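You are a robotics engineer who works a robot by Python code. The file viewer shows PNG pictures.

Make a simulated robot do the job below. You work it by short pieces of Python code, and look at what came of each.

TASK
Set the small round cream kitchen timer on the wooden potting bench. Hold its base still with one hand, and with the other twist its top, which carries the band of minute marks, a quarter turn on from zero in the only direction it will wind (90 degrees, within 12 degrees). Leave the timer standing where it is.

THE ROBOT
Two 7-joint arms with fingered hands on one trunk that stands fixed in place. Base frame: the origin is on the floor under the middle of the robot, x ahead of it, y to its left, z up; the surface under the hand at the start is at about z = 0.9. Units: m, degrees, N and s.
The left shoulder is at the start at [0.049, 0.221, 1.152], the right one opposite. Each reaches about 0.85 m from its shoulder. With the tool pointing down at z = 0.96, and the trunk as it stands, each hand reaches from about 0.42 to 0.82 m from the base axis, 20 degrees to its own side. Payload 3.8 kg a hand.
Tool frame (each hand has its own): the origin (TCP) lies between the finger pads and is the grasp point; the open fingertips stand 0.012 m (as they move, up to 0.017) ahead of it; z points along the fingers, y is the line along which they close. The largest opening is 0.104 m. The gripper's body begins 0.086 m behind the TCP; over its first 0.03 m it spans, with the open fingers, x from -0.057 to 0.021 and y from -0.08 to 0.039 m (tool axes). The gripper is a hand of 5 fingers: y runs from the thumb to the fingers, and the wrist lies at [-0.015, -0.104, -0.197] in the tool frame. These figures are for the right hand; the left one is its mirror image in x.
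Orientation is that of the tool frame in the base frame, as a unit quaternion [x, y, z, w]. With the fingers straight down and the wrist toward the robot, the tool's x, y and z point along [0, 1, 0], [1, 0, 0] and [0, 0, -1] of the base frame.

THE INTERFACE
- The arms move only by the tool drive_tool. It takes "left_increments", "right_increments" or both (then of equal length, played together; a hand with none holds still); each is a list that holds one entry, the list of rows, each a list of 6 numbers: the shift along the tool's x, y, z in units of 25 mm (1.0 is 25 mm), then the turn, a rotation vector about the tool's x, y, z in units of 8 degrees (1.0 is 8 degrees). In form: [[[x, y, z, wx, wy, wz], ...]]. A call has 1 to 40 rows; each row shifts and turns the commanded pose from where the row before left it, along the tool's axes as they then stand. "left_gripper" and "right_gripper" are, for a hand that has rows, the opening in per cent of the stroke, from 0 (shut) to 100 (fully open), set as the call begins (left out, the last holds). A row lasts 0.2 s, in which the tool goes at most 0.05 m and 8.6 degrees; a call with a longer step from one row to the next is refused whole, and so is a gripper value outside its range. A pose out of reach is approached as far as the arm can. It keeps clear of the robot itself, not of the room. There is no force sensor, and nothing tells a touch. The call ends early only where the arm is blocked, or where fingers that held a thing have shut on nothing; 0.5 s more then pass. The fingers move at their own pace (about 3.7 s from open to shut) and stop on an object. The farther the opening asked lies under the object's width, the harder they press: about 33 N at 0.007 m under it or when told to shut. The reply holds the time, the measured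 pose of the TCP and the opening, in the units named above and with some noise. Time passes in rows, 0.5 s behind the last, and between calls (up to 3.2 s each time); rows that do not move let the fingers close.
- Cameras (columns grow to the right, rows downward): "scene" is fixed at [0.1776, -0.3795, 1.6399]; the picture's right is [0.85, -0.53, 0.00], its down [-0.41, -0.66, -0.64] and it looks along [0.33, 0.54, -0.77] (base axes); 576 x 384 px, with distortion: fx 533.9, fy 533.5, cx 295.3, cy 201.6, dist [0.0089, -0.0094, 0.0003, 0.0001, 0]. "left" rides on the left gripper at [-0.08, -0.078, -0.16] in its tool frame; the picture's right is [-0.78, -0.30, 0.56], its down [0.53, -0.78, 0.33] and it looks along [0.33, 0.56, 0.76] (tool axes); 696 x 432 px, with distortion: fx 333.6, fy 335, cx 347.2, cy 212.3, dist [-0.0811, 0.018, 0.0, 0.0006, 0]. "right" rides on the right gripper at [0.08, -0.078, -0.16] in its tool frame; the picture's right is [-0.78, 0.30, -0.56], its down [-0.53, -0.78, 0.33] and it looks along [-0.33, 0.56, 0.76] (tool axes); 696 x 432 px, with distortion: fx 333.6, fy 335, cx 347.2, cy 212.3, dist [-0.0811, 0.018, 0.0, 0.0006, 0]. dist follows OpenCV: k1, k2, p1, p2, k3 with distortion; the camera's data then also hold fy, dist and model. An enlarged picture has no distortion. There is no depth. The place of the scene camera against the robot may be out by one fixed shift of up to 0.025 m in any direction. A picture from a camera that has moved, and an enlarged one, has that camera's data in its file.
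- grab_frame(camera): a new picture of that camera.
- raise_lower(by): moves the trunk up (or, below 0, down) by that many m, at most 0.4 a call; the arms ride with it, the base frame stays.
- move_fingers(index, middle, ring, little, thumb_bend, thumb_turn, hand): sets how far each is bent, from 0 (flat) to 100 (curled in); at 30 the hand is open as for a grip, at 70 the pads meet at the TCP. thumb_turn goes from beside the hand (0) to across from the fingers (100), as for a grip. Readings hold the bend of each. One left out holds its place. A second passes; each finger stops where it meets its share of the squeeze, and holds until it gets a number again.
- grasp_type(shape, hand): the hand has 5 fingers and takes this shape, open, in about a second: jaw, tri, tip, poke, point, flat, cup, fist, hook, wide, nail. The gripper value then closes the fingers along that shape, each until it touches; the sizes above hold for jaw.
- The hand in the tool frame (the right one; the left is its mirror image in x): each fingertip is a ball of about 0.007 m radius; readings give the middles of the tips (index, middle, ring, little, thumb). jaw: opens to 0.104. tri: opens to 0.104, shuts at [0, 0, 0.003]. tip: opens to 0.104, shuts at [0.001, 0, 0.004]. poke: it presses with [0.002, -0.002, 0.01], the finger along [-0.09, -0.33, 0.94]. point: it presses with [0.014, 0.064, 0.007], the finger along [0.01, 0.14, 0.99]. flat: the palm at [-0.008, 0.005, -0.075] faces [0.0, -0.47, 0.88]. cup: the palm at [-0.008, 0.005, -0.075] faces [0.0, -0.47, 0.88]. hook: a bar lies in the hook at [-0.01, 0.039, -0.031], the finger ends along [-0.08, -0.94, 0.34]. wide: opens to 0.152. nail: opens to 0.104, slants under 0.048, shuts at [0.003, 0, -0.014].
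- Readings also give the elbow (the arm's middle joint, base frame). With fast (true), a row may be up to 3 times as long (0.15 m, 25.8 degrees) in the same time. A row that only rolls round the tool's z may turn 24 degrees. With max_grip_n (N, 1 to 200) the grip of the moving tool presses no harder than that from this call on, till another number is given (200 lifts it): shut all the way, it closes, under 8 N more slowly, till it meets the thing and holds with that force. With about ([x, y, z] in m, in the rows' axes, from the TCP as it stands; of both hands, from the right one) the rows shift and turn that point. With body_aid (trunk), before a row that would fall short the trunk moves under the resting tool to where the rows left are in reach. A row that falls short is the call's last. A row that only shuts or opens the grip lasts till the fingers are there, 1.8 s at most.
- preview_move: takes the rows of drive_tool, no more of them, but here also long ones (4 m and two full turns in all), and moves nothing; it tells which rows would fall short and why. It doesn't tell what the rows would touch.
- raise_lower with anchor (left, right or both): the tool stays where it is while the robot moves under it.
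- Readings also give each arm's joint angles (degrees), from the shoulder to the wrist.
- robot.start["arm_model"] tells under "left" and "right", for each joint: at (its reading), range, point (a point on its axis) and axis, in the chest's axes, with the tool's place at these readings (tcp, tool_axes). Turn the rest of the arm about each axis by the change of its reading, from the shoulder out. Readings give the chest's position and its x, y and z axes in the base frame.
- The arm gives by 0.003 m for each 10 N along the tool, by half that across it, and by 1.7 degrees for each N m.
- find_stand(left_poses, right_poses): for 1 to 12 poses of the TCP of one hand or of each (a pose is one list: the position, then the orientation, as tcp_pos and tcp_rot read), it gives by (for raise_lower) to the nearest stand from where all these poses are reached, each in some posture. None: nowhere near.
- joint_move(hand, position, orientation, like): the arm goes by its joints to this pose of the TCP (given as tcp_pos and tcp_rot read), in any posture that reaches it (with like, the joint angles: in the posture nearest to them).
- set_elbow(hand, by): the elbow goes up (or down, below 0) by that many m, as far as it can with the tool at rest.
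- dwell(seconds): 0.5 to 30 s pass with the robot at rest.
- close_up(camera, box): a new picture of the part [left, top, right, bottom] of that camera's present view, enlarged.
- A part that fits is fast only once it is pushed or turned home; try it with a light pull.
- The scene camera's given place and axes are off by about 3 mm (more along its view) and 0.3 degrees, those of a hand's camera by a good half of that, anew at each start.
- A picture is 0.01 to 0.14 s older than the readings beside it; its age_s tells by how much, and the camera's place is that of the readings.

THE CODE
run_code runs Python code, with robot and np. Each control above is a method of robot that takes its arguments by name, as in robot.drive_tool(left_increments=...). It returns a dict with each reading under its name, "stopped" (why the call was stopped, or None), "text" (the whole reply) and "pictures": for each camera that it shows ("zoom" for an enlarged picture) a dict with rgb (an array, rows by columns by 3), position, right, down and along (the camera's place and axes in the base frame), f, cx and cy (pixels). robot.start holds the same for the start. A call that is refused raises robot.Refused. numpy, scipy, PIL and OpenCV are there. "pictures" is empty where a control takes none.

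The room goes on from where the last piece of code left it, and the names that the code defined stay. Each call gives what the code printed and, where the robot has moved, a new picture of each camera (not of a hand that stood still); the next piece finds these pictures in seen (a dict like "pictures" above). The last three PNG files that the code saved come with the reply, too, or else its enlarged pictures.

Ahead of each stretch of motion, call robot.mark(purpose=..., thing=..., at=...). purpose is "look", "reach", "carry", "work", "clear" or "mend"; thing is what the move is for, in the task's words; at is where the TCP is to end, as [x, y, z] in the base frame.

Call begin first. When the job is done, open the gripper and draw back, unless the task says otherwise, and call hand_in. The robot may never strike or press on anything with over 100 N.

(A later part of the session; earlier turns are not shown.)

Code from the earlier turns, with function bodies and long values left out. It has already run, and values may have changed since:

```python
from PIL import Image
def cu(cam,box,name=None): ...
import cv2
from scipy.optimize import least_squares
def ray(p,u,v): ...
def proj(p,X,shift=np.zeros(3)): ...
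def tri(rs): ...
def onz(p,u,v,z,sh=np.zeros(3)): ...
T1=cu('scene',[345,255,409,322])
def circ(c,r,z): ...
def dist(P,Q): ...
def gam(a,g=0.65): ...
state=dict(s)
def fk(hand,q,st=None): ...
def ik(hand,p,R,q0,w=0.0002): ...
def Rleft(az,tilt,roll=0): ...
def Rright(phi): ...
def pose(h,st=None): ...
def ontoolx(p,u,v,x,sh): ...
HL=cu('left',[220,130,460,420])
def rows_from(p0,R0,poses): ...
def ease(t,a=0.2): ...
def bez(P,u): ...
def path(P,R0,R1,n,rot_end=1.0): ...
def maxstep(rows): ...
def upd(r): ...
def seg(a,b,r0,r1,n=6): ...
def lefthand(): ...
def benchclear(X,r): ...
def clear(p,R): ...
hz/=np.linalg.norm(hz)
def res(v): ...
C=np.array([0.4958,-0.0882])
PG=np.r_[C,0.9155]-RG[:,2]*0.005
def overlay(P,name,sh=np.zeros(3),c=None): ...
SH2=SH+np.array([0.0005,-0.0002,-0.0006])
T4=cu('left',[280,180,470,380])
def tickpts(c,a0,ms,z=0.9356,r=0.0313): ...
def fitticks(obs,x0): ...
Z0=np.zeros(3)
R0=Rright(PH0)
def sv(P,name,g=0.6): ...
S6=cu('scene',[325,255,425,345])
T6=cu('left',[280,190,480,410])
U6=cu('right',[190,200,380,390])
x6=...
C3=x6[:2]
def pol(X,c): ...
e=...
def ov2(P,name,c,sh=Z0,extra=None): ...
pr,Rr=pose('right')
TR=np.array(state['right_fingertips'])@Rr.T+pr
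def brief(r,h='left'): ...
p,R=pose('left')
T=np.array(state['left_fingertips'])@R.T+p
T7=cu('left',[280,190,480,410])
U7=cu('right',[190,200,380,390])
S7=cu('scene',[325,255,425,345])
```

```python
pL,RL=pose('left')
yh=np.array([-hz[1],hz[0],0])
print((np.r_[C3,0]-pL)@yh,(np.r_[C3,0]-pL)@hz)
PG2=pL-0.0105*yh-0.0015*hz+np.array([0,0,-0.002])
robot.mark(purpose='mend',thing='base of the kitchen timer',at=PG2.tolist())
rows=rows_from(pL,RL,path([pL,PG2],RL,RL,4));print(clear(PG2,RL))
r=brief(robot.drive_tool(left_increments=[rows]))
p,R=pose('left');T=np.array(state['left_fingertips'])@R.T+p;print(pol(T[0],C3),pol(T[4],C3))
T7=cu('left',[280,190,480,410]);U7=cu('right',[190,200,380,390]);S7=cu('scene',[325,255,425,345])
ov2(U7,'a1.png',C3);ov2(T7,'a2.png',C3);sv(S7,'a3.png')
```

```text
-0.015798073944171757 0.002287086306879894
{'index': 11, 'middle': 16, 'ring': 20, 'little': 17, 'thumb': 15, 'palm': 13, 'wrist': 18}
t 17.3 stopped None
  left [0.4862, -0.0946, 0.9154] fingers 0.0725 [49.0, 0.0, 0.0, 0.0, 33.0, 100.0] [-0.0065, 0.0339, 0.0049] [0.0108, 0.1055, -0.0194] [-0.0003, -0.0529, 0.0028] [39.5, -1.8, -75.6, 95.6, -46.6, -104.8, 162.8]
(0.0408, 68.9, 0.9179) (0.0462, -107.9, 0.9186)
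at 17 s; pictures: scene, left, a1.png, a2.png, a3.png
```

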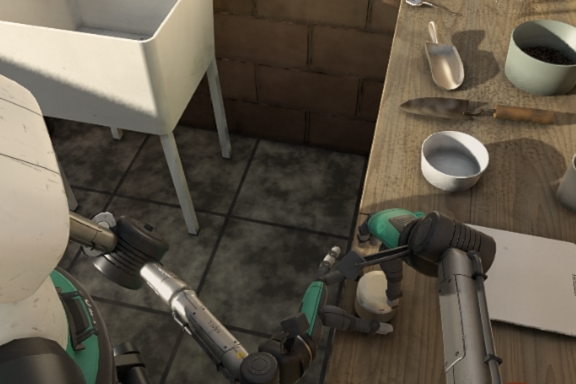

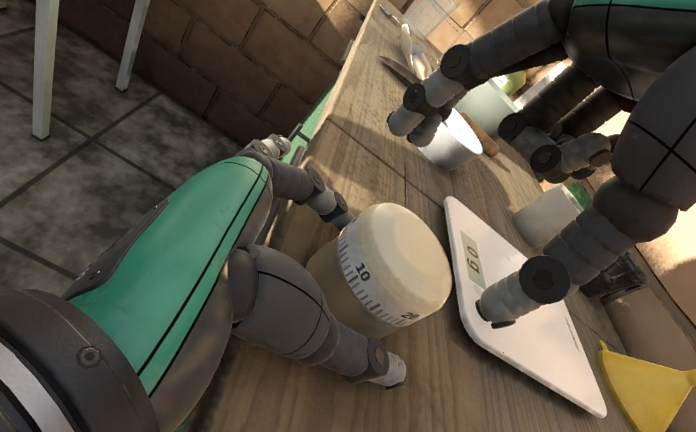

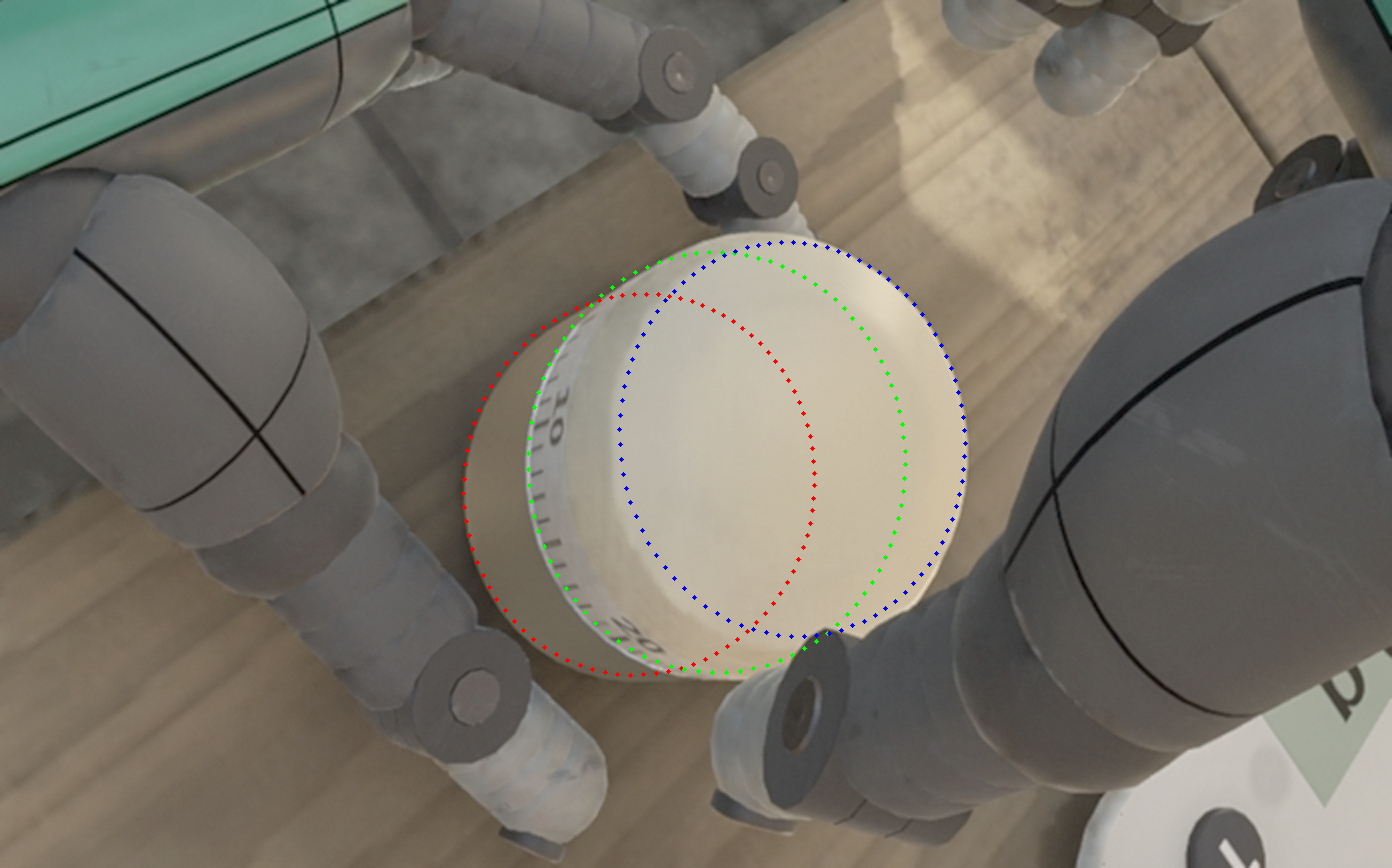

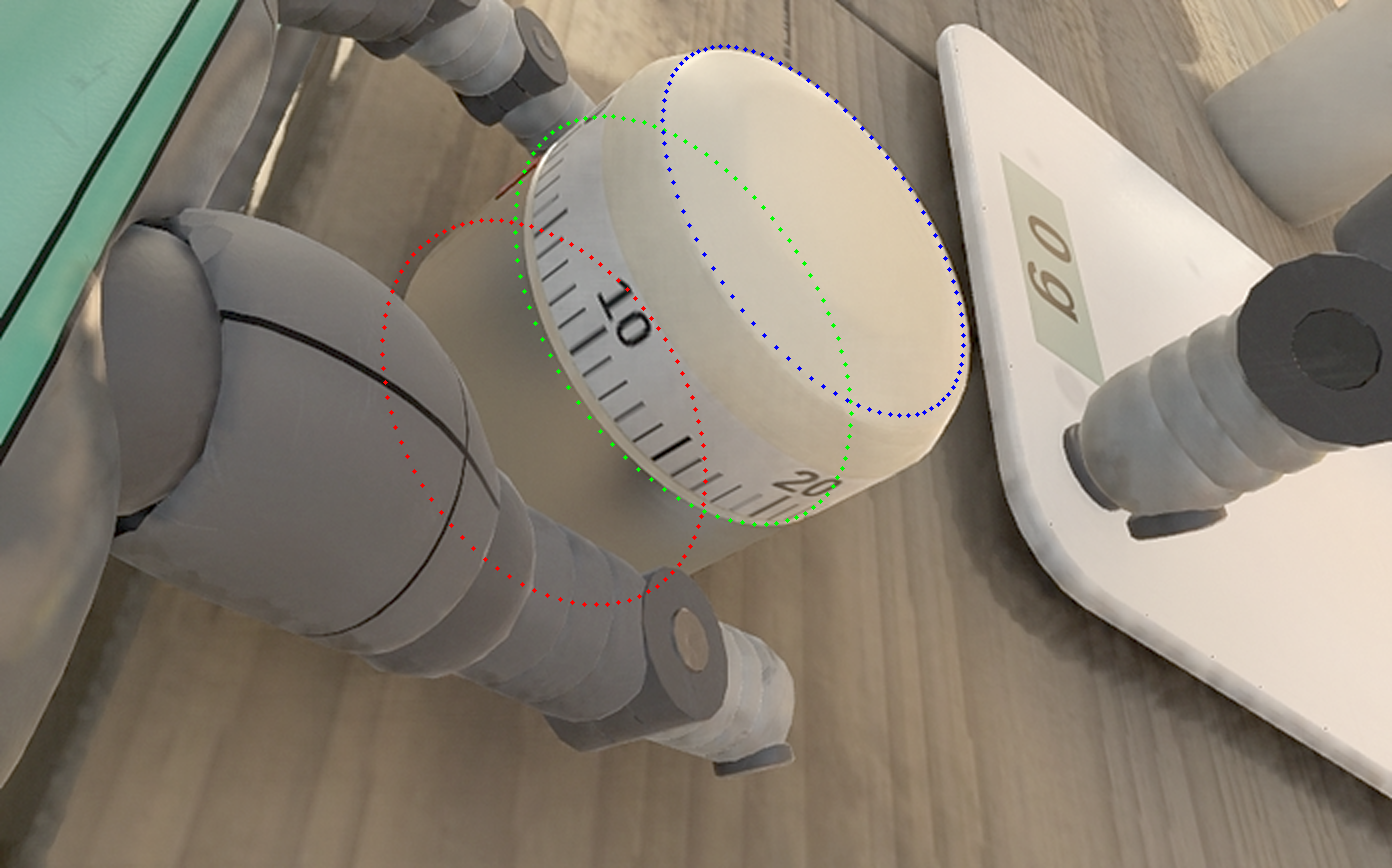

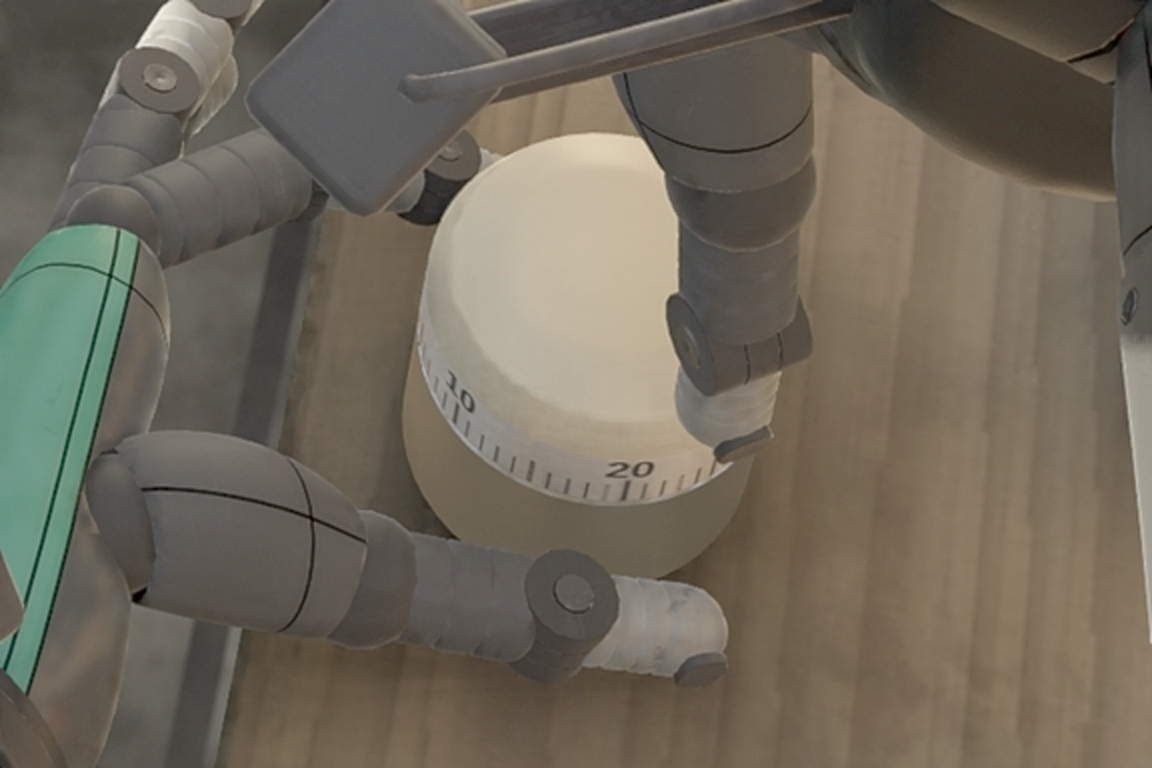

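```python
robot.mark(purpose='mend',thing='base of the kitchen timer',at=PG2.tolist())
r=brief(robot.move_fingers(hand='left',index=55,thumb_bend=50,thumb_turn=100))
p,R=pose('left');T=np.array(state['left_fingertips'])@R.T+p;print(pol(T[0],C3),pol(T[4],C3))
T7=cu('left',[280,190,480,410]);U7=cu('right',[190,200,380,390]);S7=cu('scene',[325,255,425,345])
ov2(U7,'a1.png',C3);sv(T7,'a2.png');sv(S7,'a3.png')
```

```text
t 18.6 stopped None
  left [0.486, -0.0949, 0.9153] fingers 0.0689 [54.0, 0.0, 0.0, 0.0, 33.0, 100.0] [-0.0073, 0.029, 0.0038] [0.0108, 0.1055, -0.0194] [0.0019, -0.0547, 0.0024] [39.5, -1.8, -75.6, 95.6, -46.6, -104.7, 162.7]
(0.0356, 69.8, 0.9193) (0.0485, -109.2, 0.9166)
at 19 s; pictures: scene, left, a1.png, a2.png, a3.png
```

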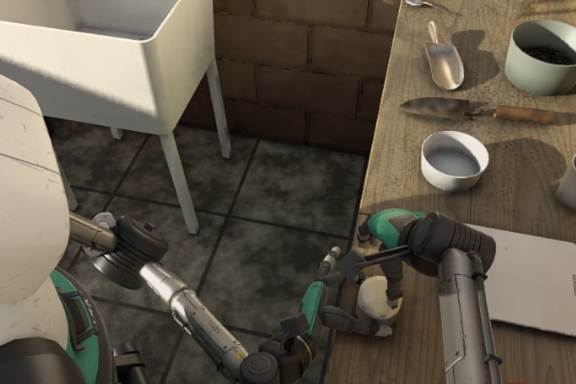

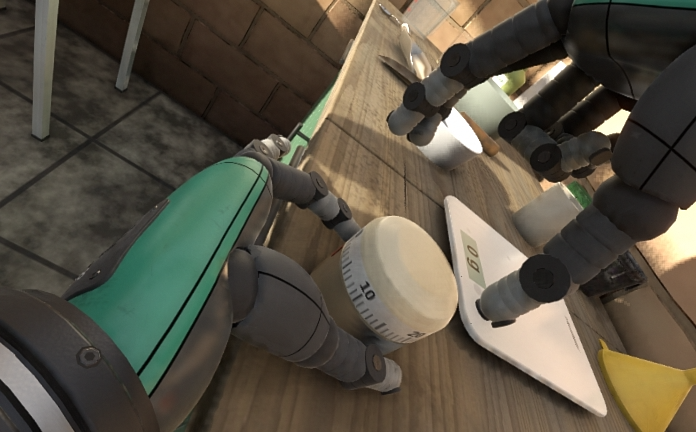

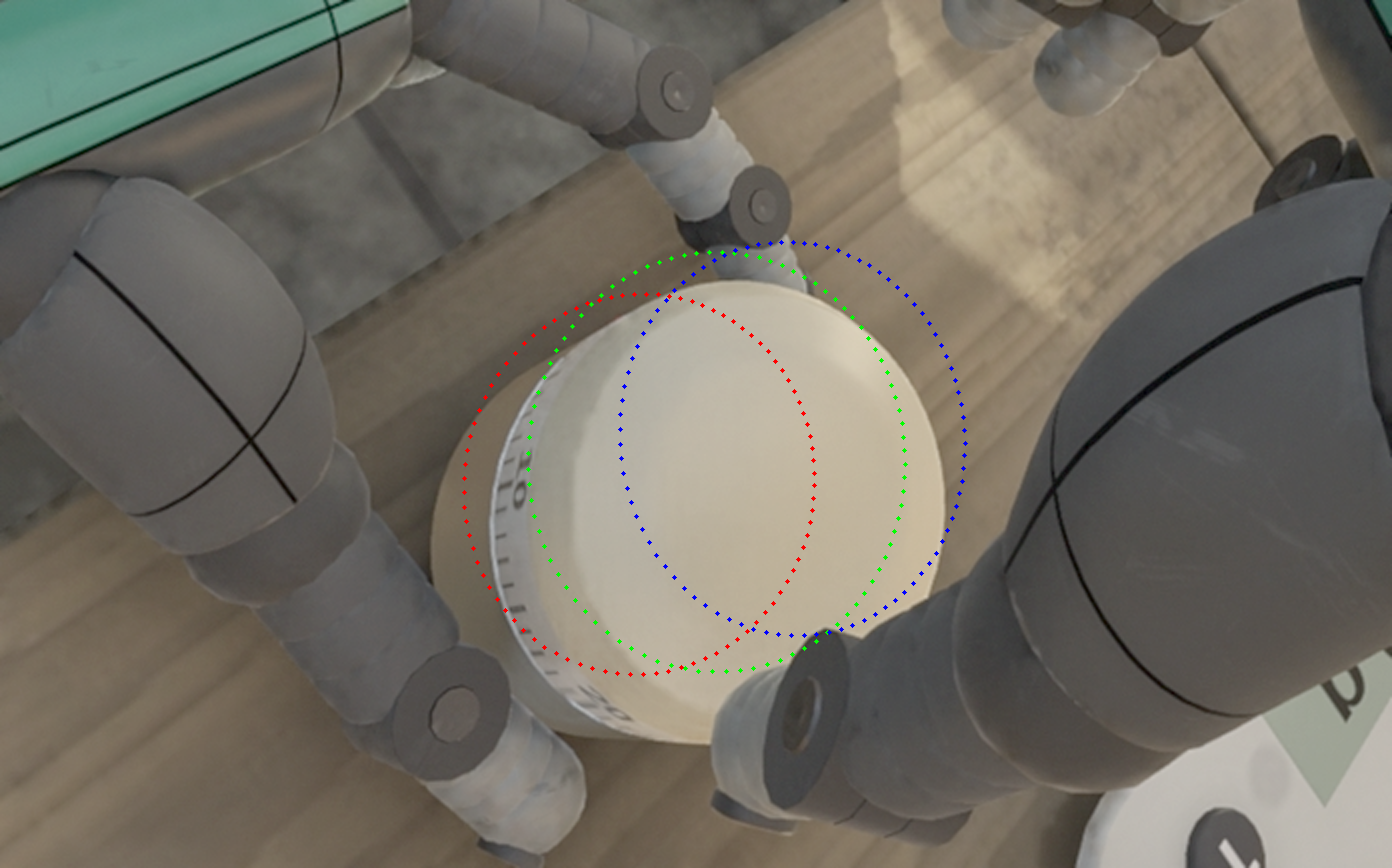

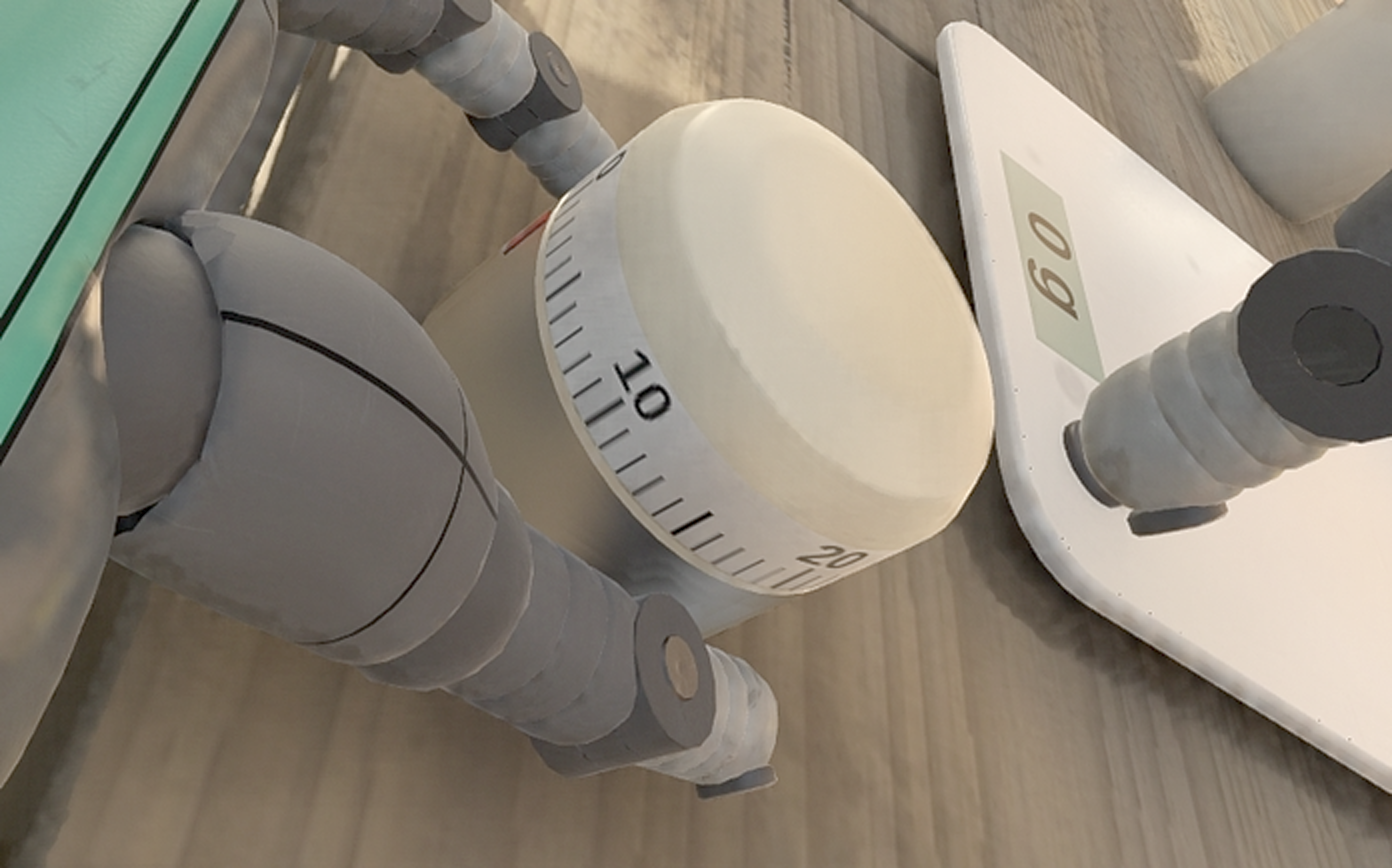

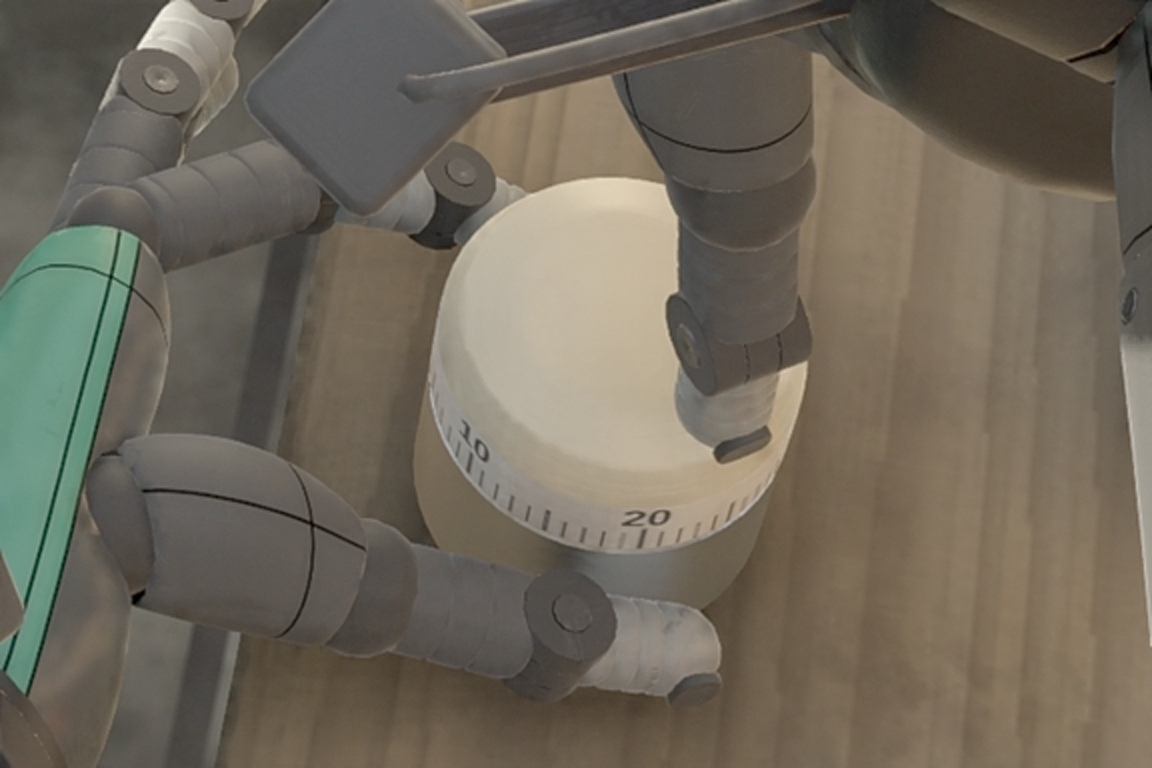

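```python
x7,e=fitticks([(S7,SH2,{10:(469,474),15:(545,530),20:(642,548),25:(729,524)}),(T7,Z0,{5:(548,298),10:(589,423),15:(677,537),20:(781,588)})],[*C,118,0.9356]);print(x7,e)
C4=x7[:2];print(C4-C,np.linalg.norm(C4-C))
print(pol(T[0],C4),pol(T[4],C4),R.T@(np.r_[C4,0.917]-p))
for n,a,b,c in[('tIP',(570,614),(681,668),(454,714)),('ttip',(688,640),(735,720),(540,805)),('DIP',(459,171),(560,66),(762,206)),('cross',(314,524),(467,465),(251,440))]:
    rs=[ray(T7,b[0]/2,b[1]/2),ray(U7,c[0]/2,c[1]/2)]
    if a: o,d=ray(S7,a[0]/2,a[1]/2);rs.append((o+SH2,d))
    X,e=tri(rs);print(n,X,pol(X,C4),R.T@(X-p),np.array(e))
def warp(P,Q):
    sc=Q['f']/P['f'];M=np.array([[sc,0,Q['cx']-sc*P['cx']],[0,sc,Q['cy']-sc*P['cy']]])
    return cv2.warpAffine(gam(P['rgb'],0.6),M,(696,434))
Image.fromarray(np.vstack([np.hstack([warp(HL,T7),warp(T4,T7)]),np.hstack([warp(T6,T7),warp(T7,T7)])])).save('a1.png')
T8=cu('left',[280,190,480,410]);print(np.abs(T8['rgb'].astype(float)-T7['rgb']).mean())
ov2(U7,'a2.png',C4,extra=T[[0,4]])
```

```text
[  0.4832  -0.1107 121.9998   0.9392] 2.2619918184742573
[-0.0126 -0.0225] 0.025794501571774667
(0.0454, 68.4, 0.9193) (0.0388, -107.2, 0.9166) [-0.0011 -0.016   0.0017]
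tIP [ 0.4531 -0.1398  0.9339] (0.0419, -136.0, 0.9339) [-0.0093 -0.0537 -0.0218] [0.0003 0.0005 0.0005]
ttip [ 0.4714 -0.1504  0.9211] (0.0415, -106.6, 0.9211) [-0.0023 -0.0577  0.0016] [0.0007 0.001  0.0014]
DIP [ 0.4888 -0.0607  0.9336] (0.0503, 83.6, 0.9336) [-0.0177  0.0322 -0.0127] [0.0005 0.0008 0.0013]
cross [ 0.418  -0.1124  0.9561] (0.0652, -178.5, 0.9561) [-0.0203 -0.0393 -0.0681] [0.0006 0.0002 0.0008]
2.578866288821795
at 19 s; pictures: a1.png, a2.png
```

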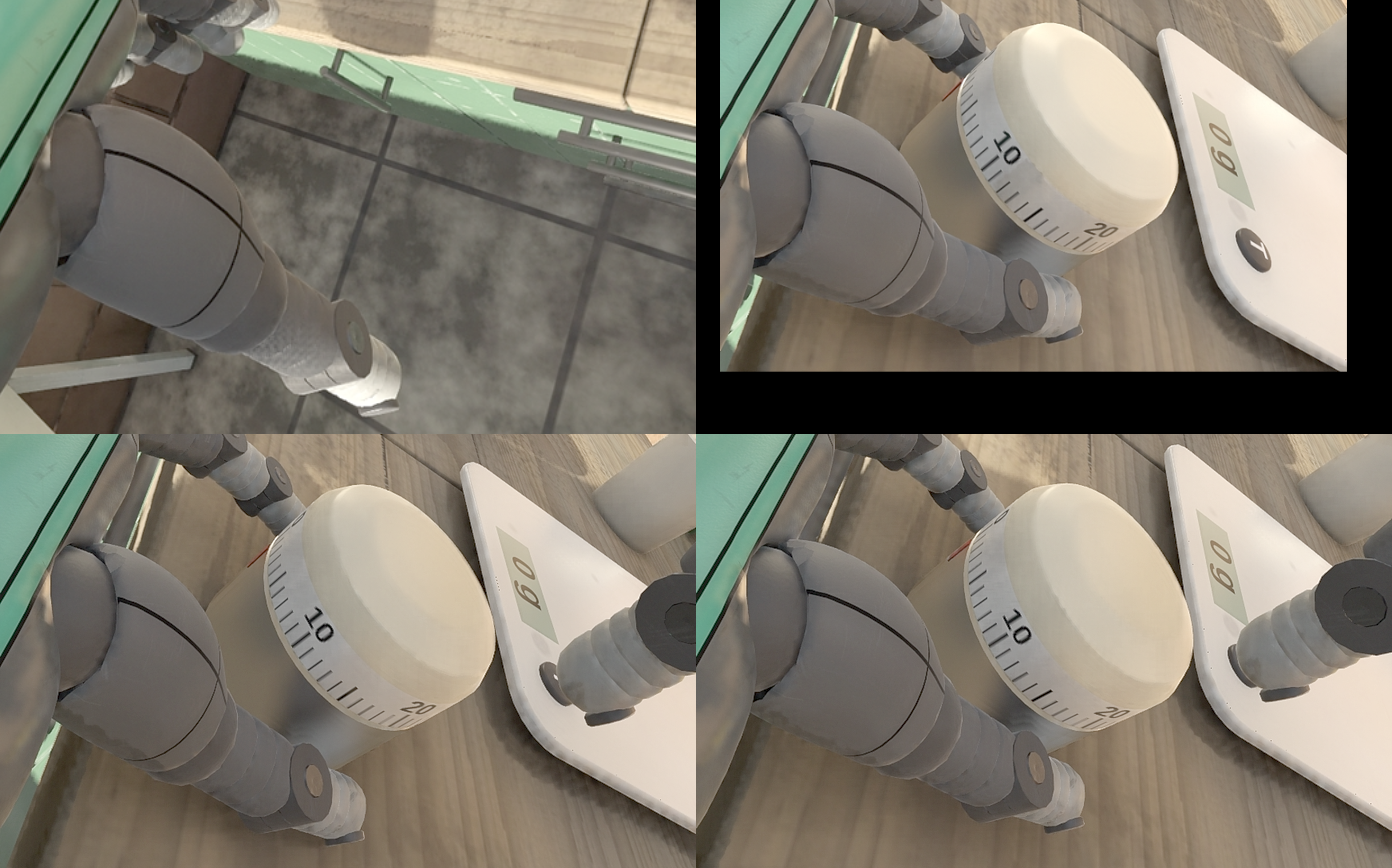

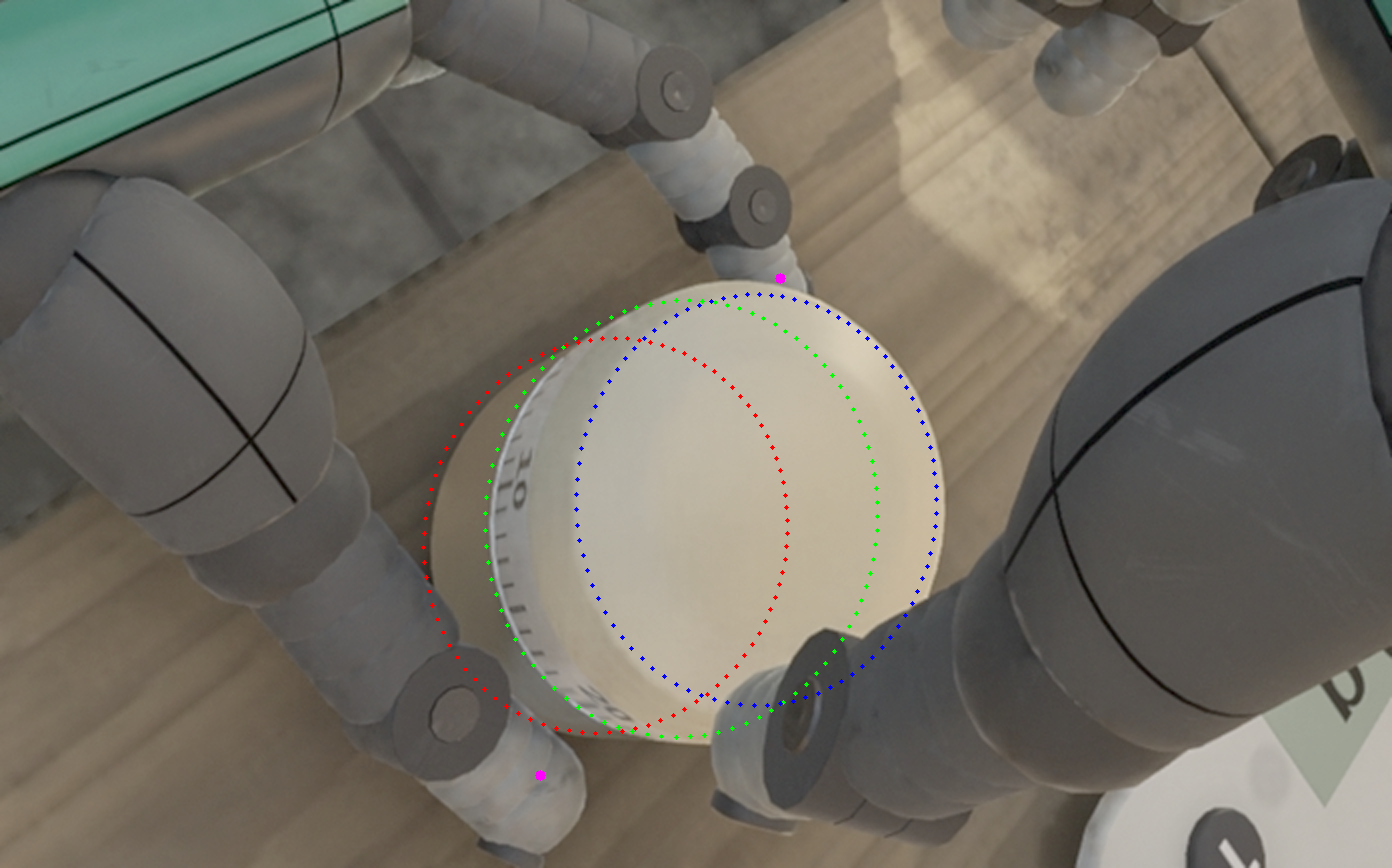

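```python
robot.mark(purpose='mend',thing='base of the kitchen timer',at=PG2.tolist())
r=brief(robot.move_fingers(hand='left',index=40,thumb_bend=30,thumb_turn=98),'both')
T7=cu('left',[280,190,480,410]);U7=cu('right',[190,200,380,390]);S7=cu('scene',[325,255,425,345])
ov2(U7,'a1.png',C4);sv(T7,'a2.png');sv(S7,'a3.png')
```

```text
t 19.8 stopped None
  left [0.486, -0.0948, 0.9153] fingers 0.0906 [40.0, 0.0, 0.0, 0.0, 32.0, 99.0] [-0.0053, 0.046, 0.0037] [0.0108, 0.1055, -0.0194] [-0.0033, -0.0591, 0.0022] [39.5, -1.8, -75.6, 95.6, -46.6, -104.7, 162.7]
  right [0.4942, -0.0912, 0.9888] tri 0.0874 [36.0, 37.0, 95.0, 96.0, 37.0, 98.0] [0.008, 0.0505, 0.0045] [-0.0089, 0.05, 0.004] [0.0001, -0.0524, 0.0029] [-49.0, 133.6, 54.7, 104.2, 130.6, -43.1, -34.9]
at 20 s; pictures: scene, left, a1.png, a2.png, a3.png
```

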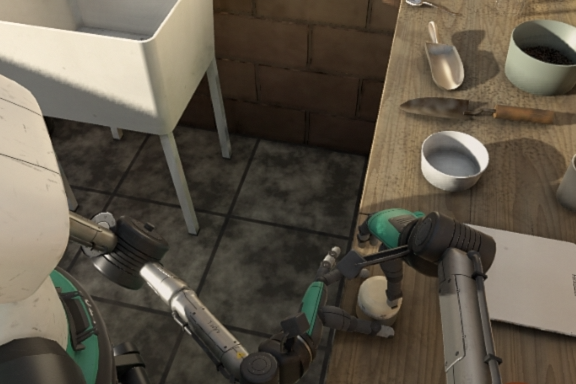

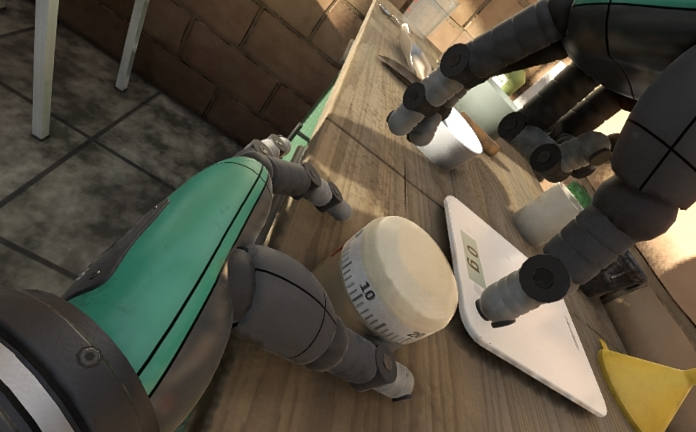

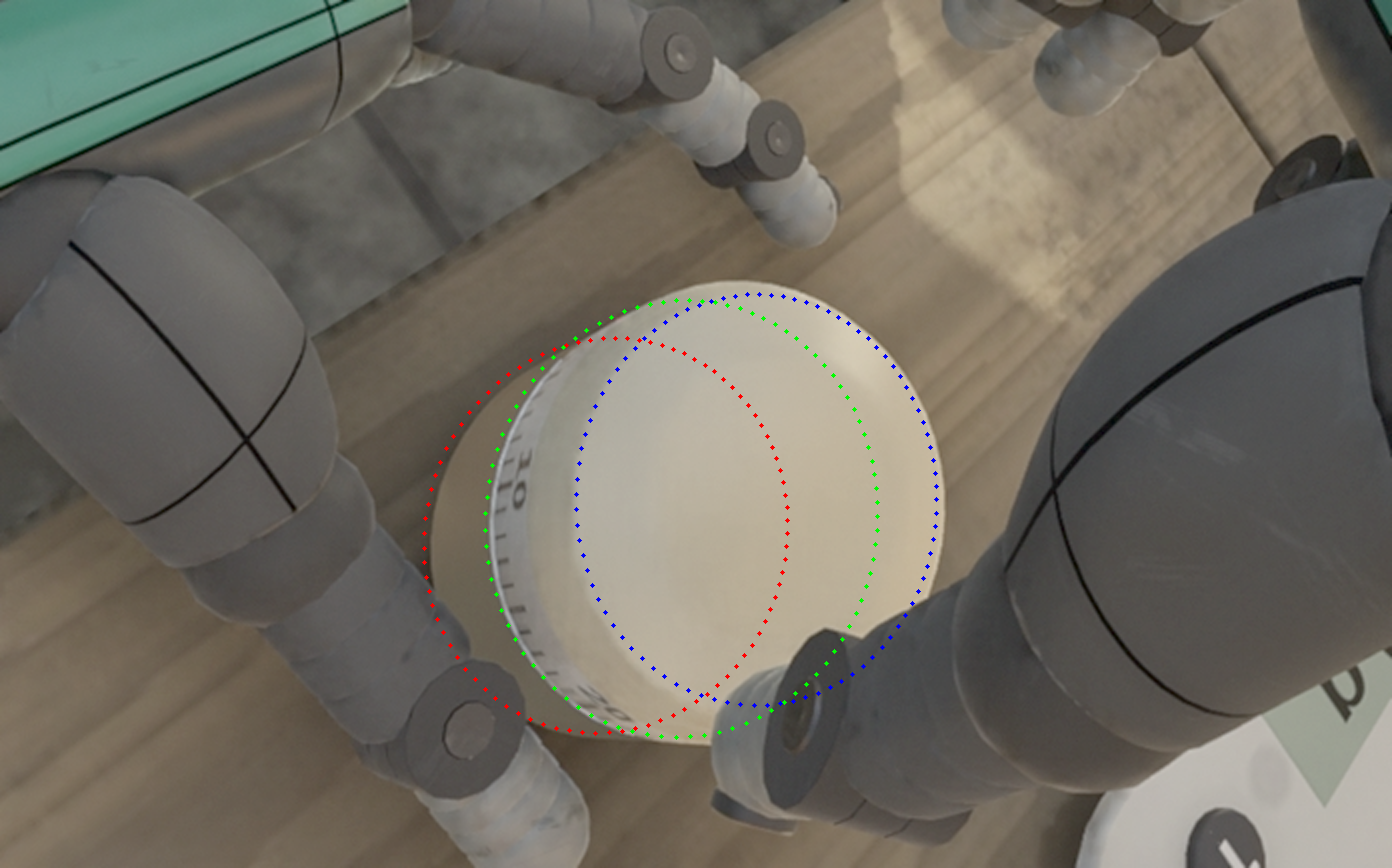

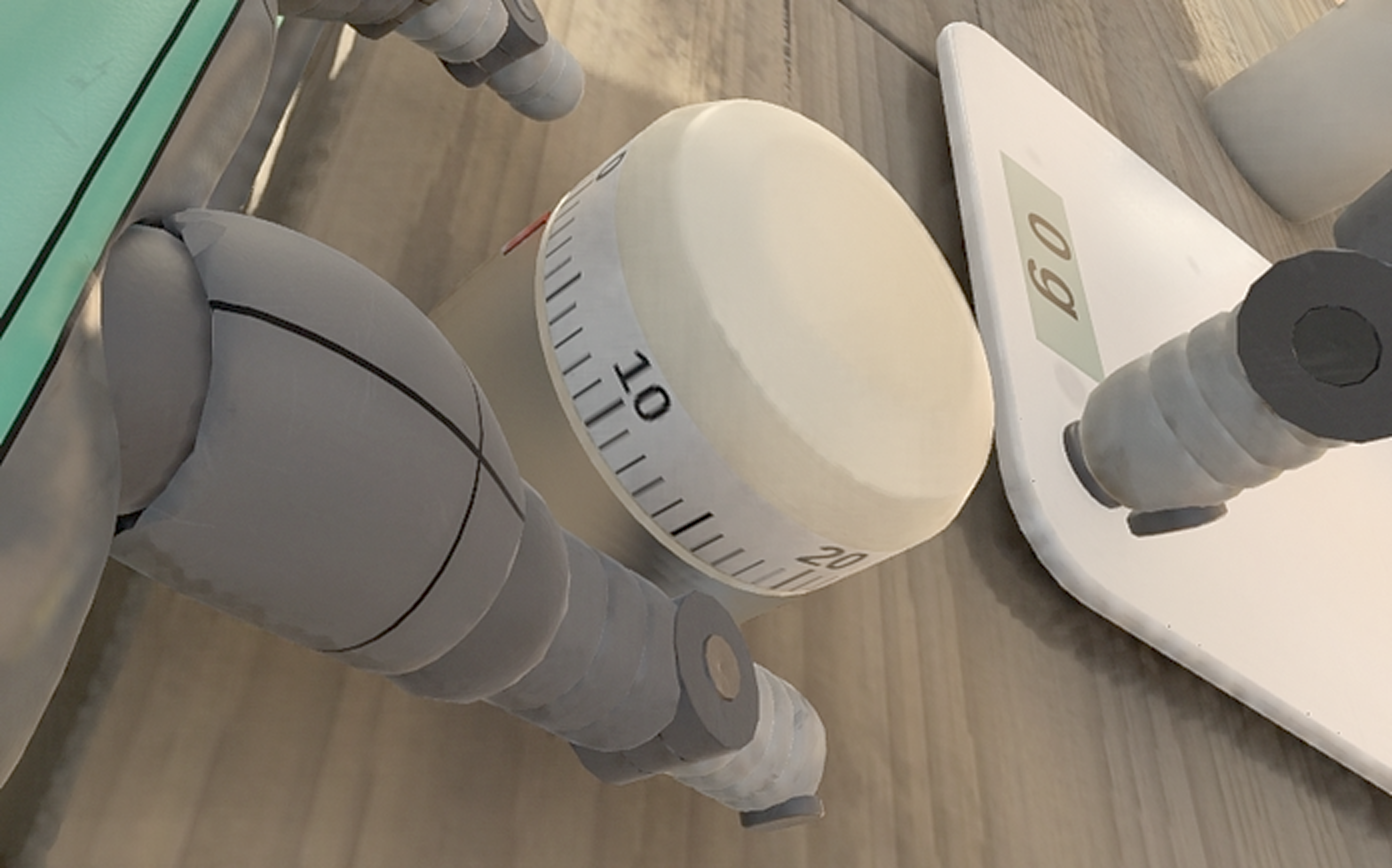

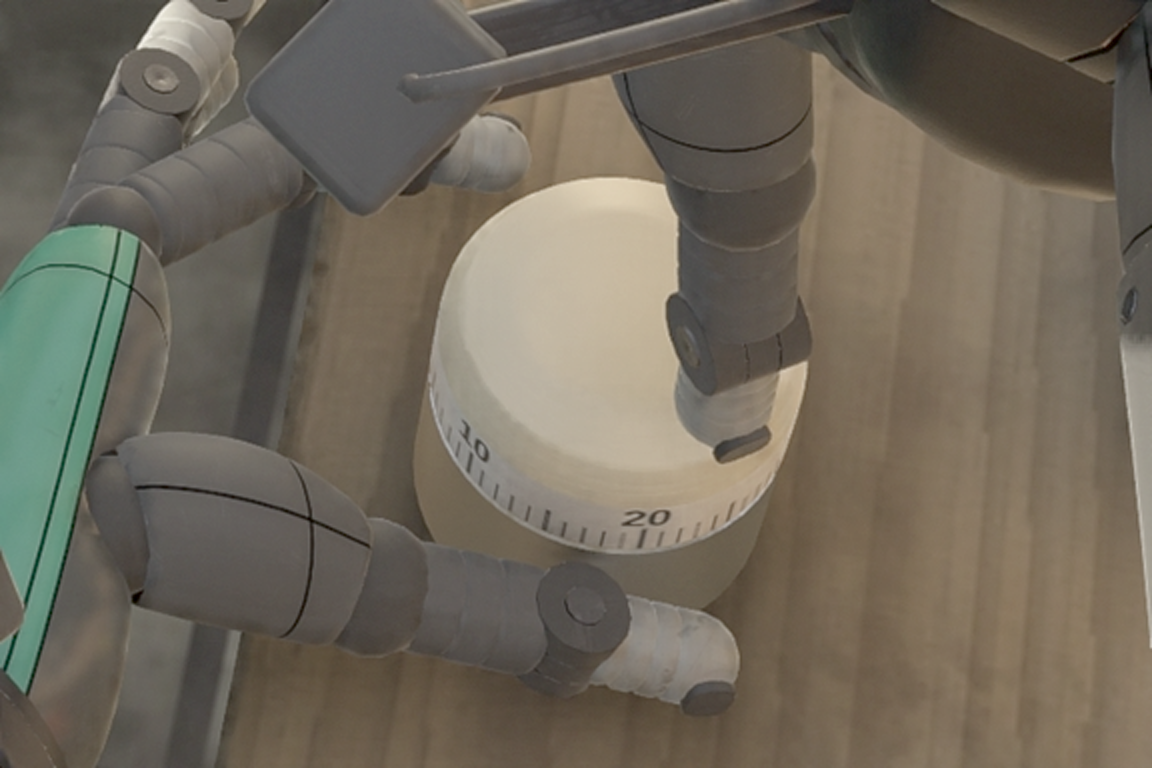

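```python
def fitfix(obs,x0,z=0.9362):
    def f(x): return np.concatenate([(proj(P,tickpts(x[:2],x[2],list(d),z),sh)-np.array(list(d.values()))/2).ravel() for P,sh,d in obs])
    r=least_squares(f,x0,x_scale=[.001,.001,1]);return r.x,np.abs(r.fun).max()
print('orig',fitfix([(T1,SH2,{10:(372,464),15:(468,542),20:(592,571),25:(711,542)})],[*C,118]))
xs,e=fitfix([(S7,SH2,{10:(469,474),15:(545,530),20:(642,548),25:(729,524)})],[*C,118]);print('scene',xs,e)
bo=np.array([(431,545),(440,490),(470,428),(520,378),(590,736)])/2
ba=np.array([(490,520),(497,460),(520,405),(500,595),(530,655),(570,700),(620,730)])/2
to=np.array([(860,325),(920,405),(944,500),(938,580)])/2
f=lambda c:np.r_[dist(bo,proj(U7,circ(c,0.0312,0.9025))),dist(ba,proj(U7,circ(c,0.0312,0.9345))),dist(to,proj(U7,circ(c,0.0275,0.9585)))]
r=least_squares(f,C4,jac=lambda x:np.stack([(f(x+e*1e-4)-f(x-e*1e-4))/2e-4 for e in np.eye(2)],1));print('right',r.x,r.fun.round(1))
C5=(r.x+xs[:2])/2
pR,RR=pose('right')
GR=np.r_[C5,0.952]+R0[:,0]*0.0003+R0[:,1]*0.001
ps=path([pR,np.r_[GR[:2],0.988],np.r_[GR[:2],0.98],GR],RR,R0,7)
for q,_ in ps: print(R0.T@(q-GR))
rows=rows_from(pR,RR,ps)
robot.mark(purpose='reach',thing='top of the kitchen timer',at=GR.tolist())
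r=brief(robot.drive_tool(right_increments=[rows],max_grip_n=16),'both');print(GR)
T8=cu('left',[280,170,500,410]);U8=cu('right',[220,150,420,400]);S8=cu('scene',[325,255,425,345])
ov2(U8,'a1.png',C5);sv(T8,'a2.png');sv(S8,'a3.png')
```

```text
orig (array([  0.4955,  -0.0883, 118.3198]), np.float64(0.28030787571225346))
scene [  0.485   -0.1095 121.0428] 0.6665881251534529
right [ 0.4842 -0.1112] [0.5 0.8 1.2 1.6 0.1 1.2 2.4 2.5 0.8 0.4 0.2 0.2 2.  0.4 0.3 3.2]
[-0.0029  0.0165 -0.0366]
[-0.0016  0.0091 -0.0349]
[-0.0007  0.0041 -0.0313]
[-0.0002  0.0014 -0.0253]
[-0.      0.0003 -0.0164]
[-0.      0.     -0.0051]
[0. 0. 0.]
t 21.6 stopped None
  left [0.486, -0.0948, 0.9153] fingers 0.091 [40.0, 0.0, 0.0, 0.0, 32.0, 99.0] [-0.0053, 0.046, 0.0037] [0.0108, 0.1055, -0.0194] [-0.0031, -0.0608, 0.0014] [39.5, -1.8, -75.6, 95.6, -46.6, -104.7, 162.7]
  right [0.4842, -0.1089, 0.9513] tri 0.0874 [36.0, 37.0, 95.0, 96.0, 37.0, 98.0] [0.008, 0.0505, 0.0045] [-0.0089, 0.05, 0.004] [0.0001, -0.0524, 0.0029] [-51.5, 130.4, 52.1, 106.8, 127.9, -39.8, -37.1]
[ 0.4846 -0.1093  0.952 ]
at 22 s; pictures: scene, right, a1.png, a2.png, a3.png
```

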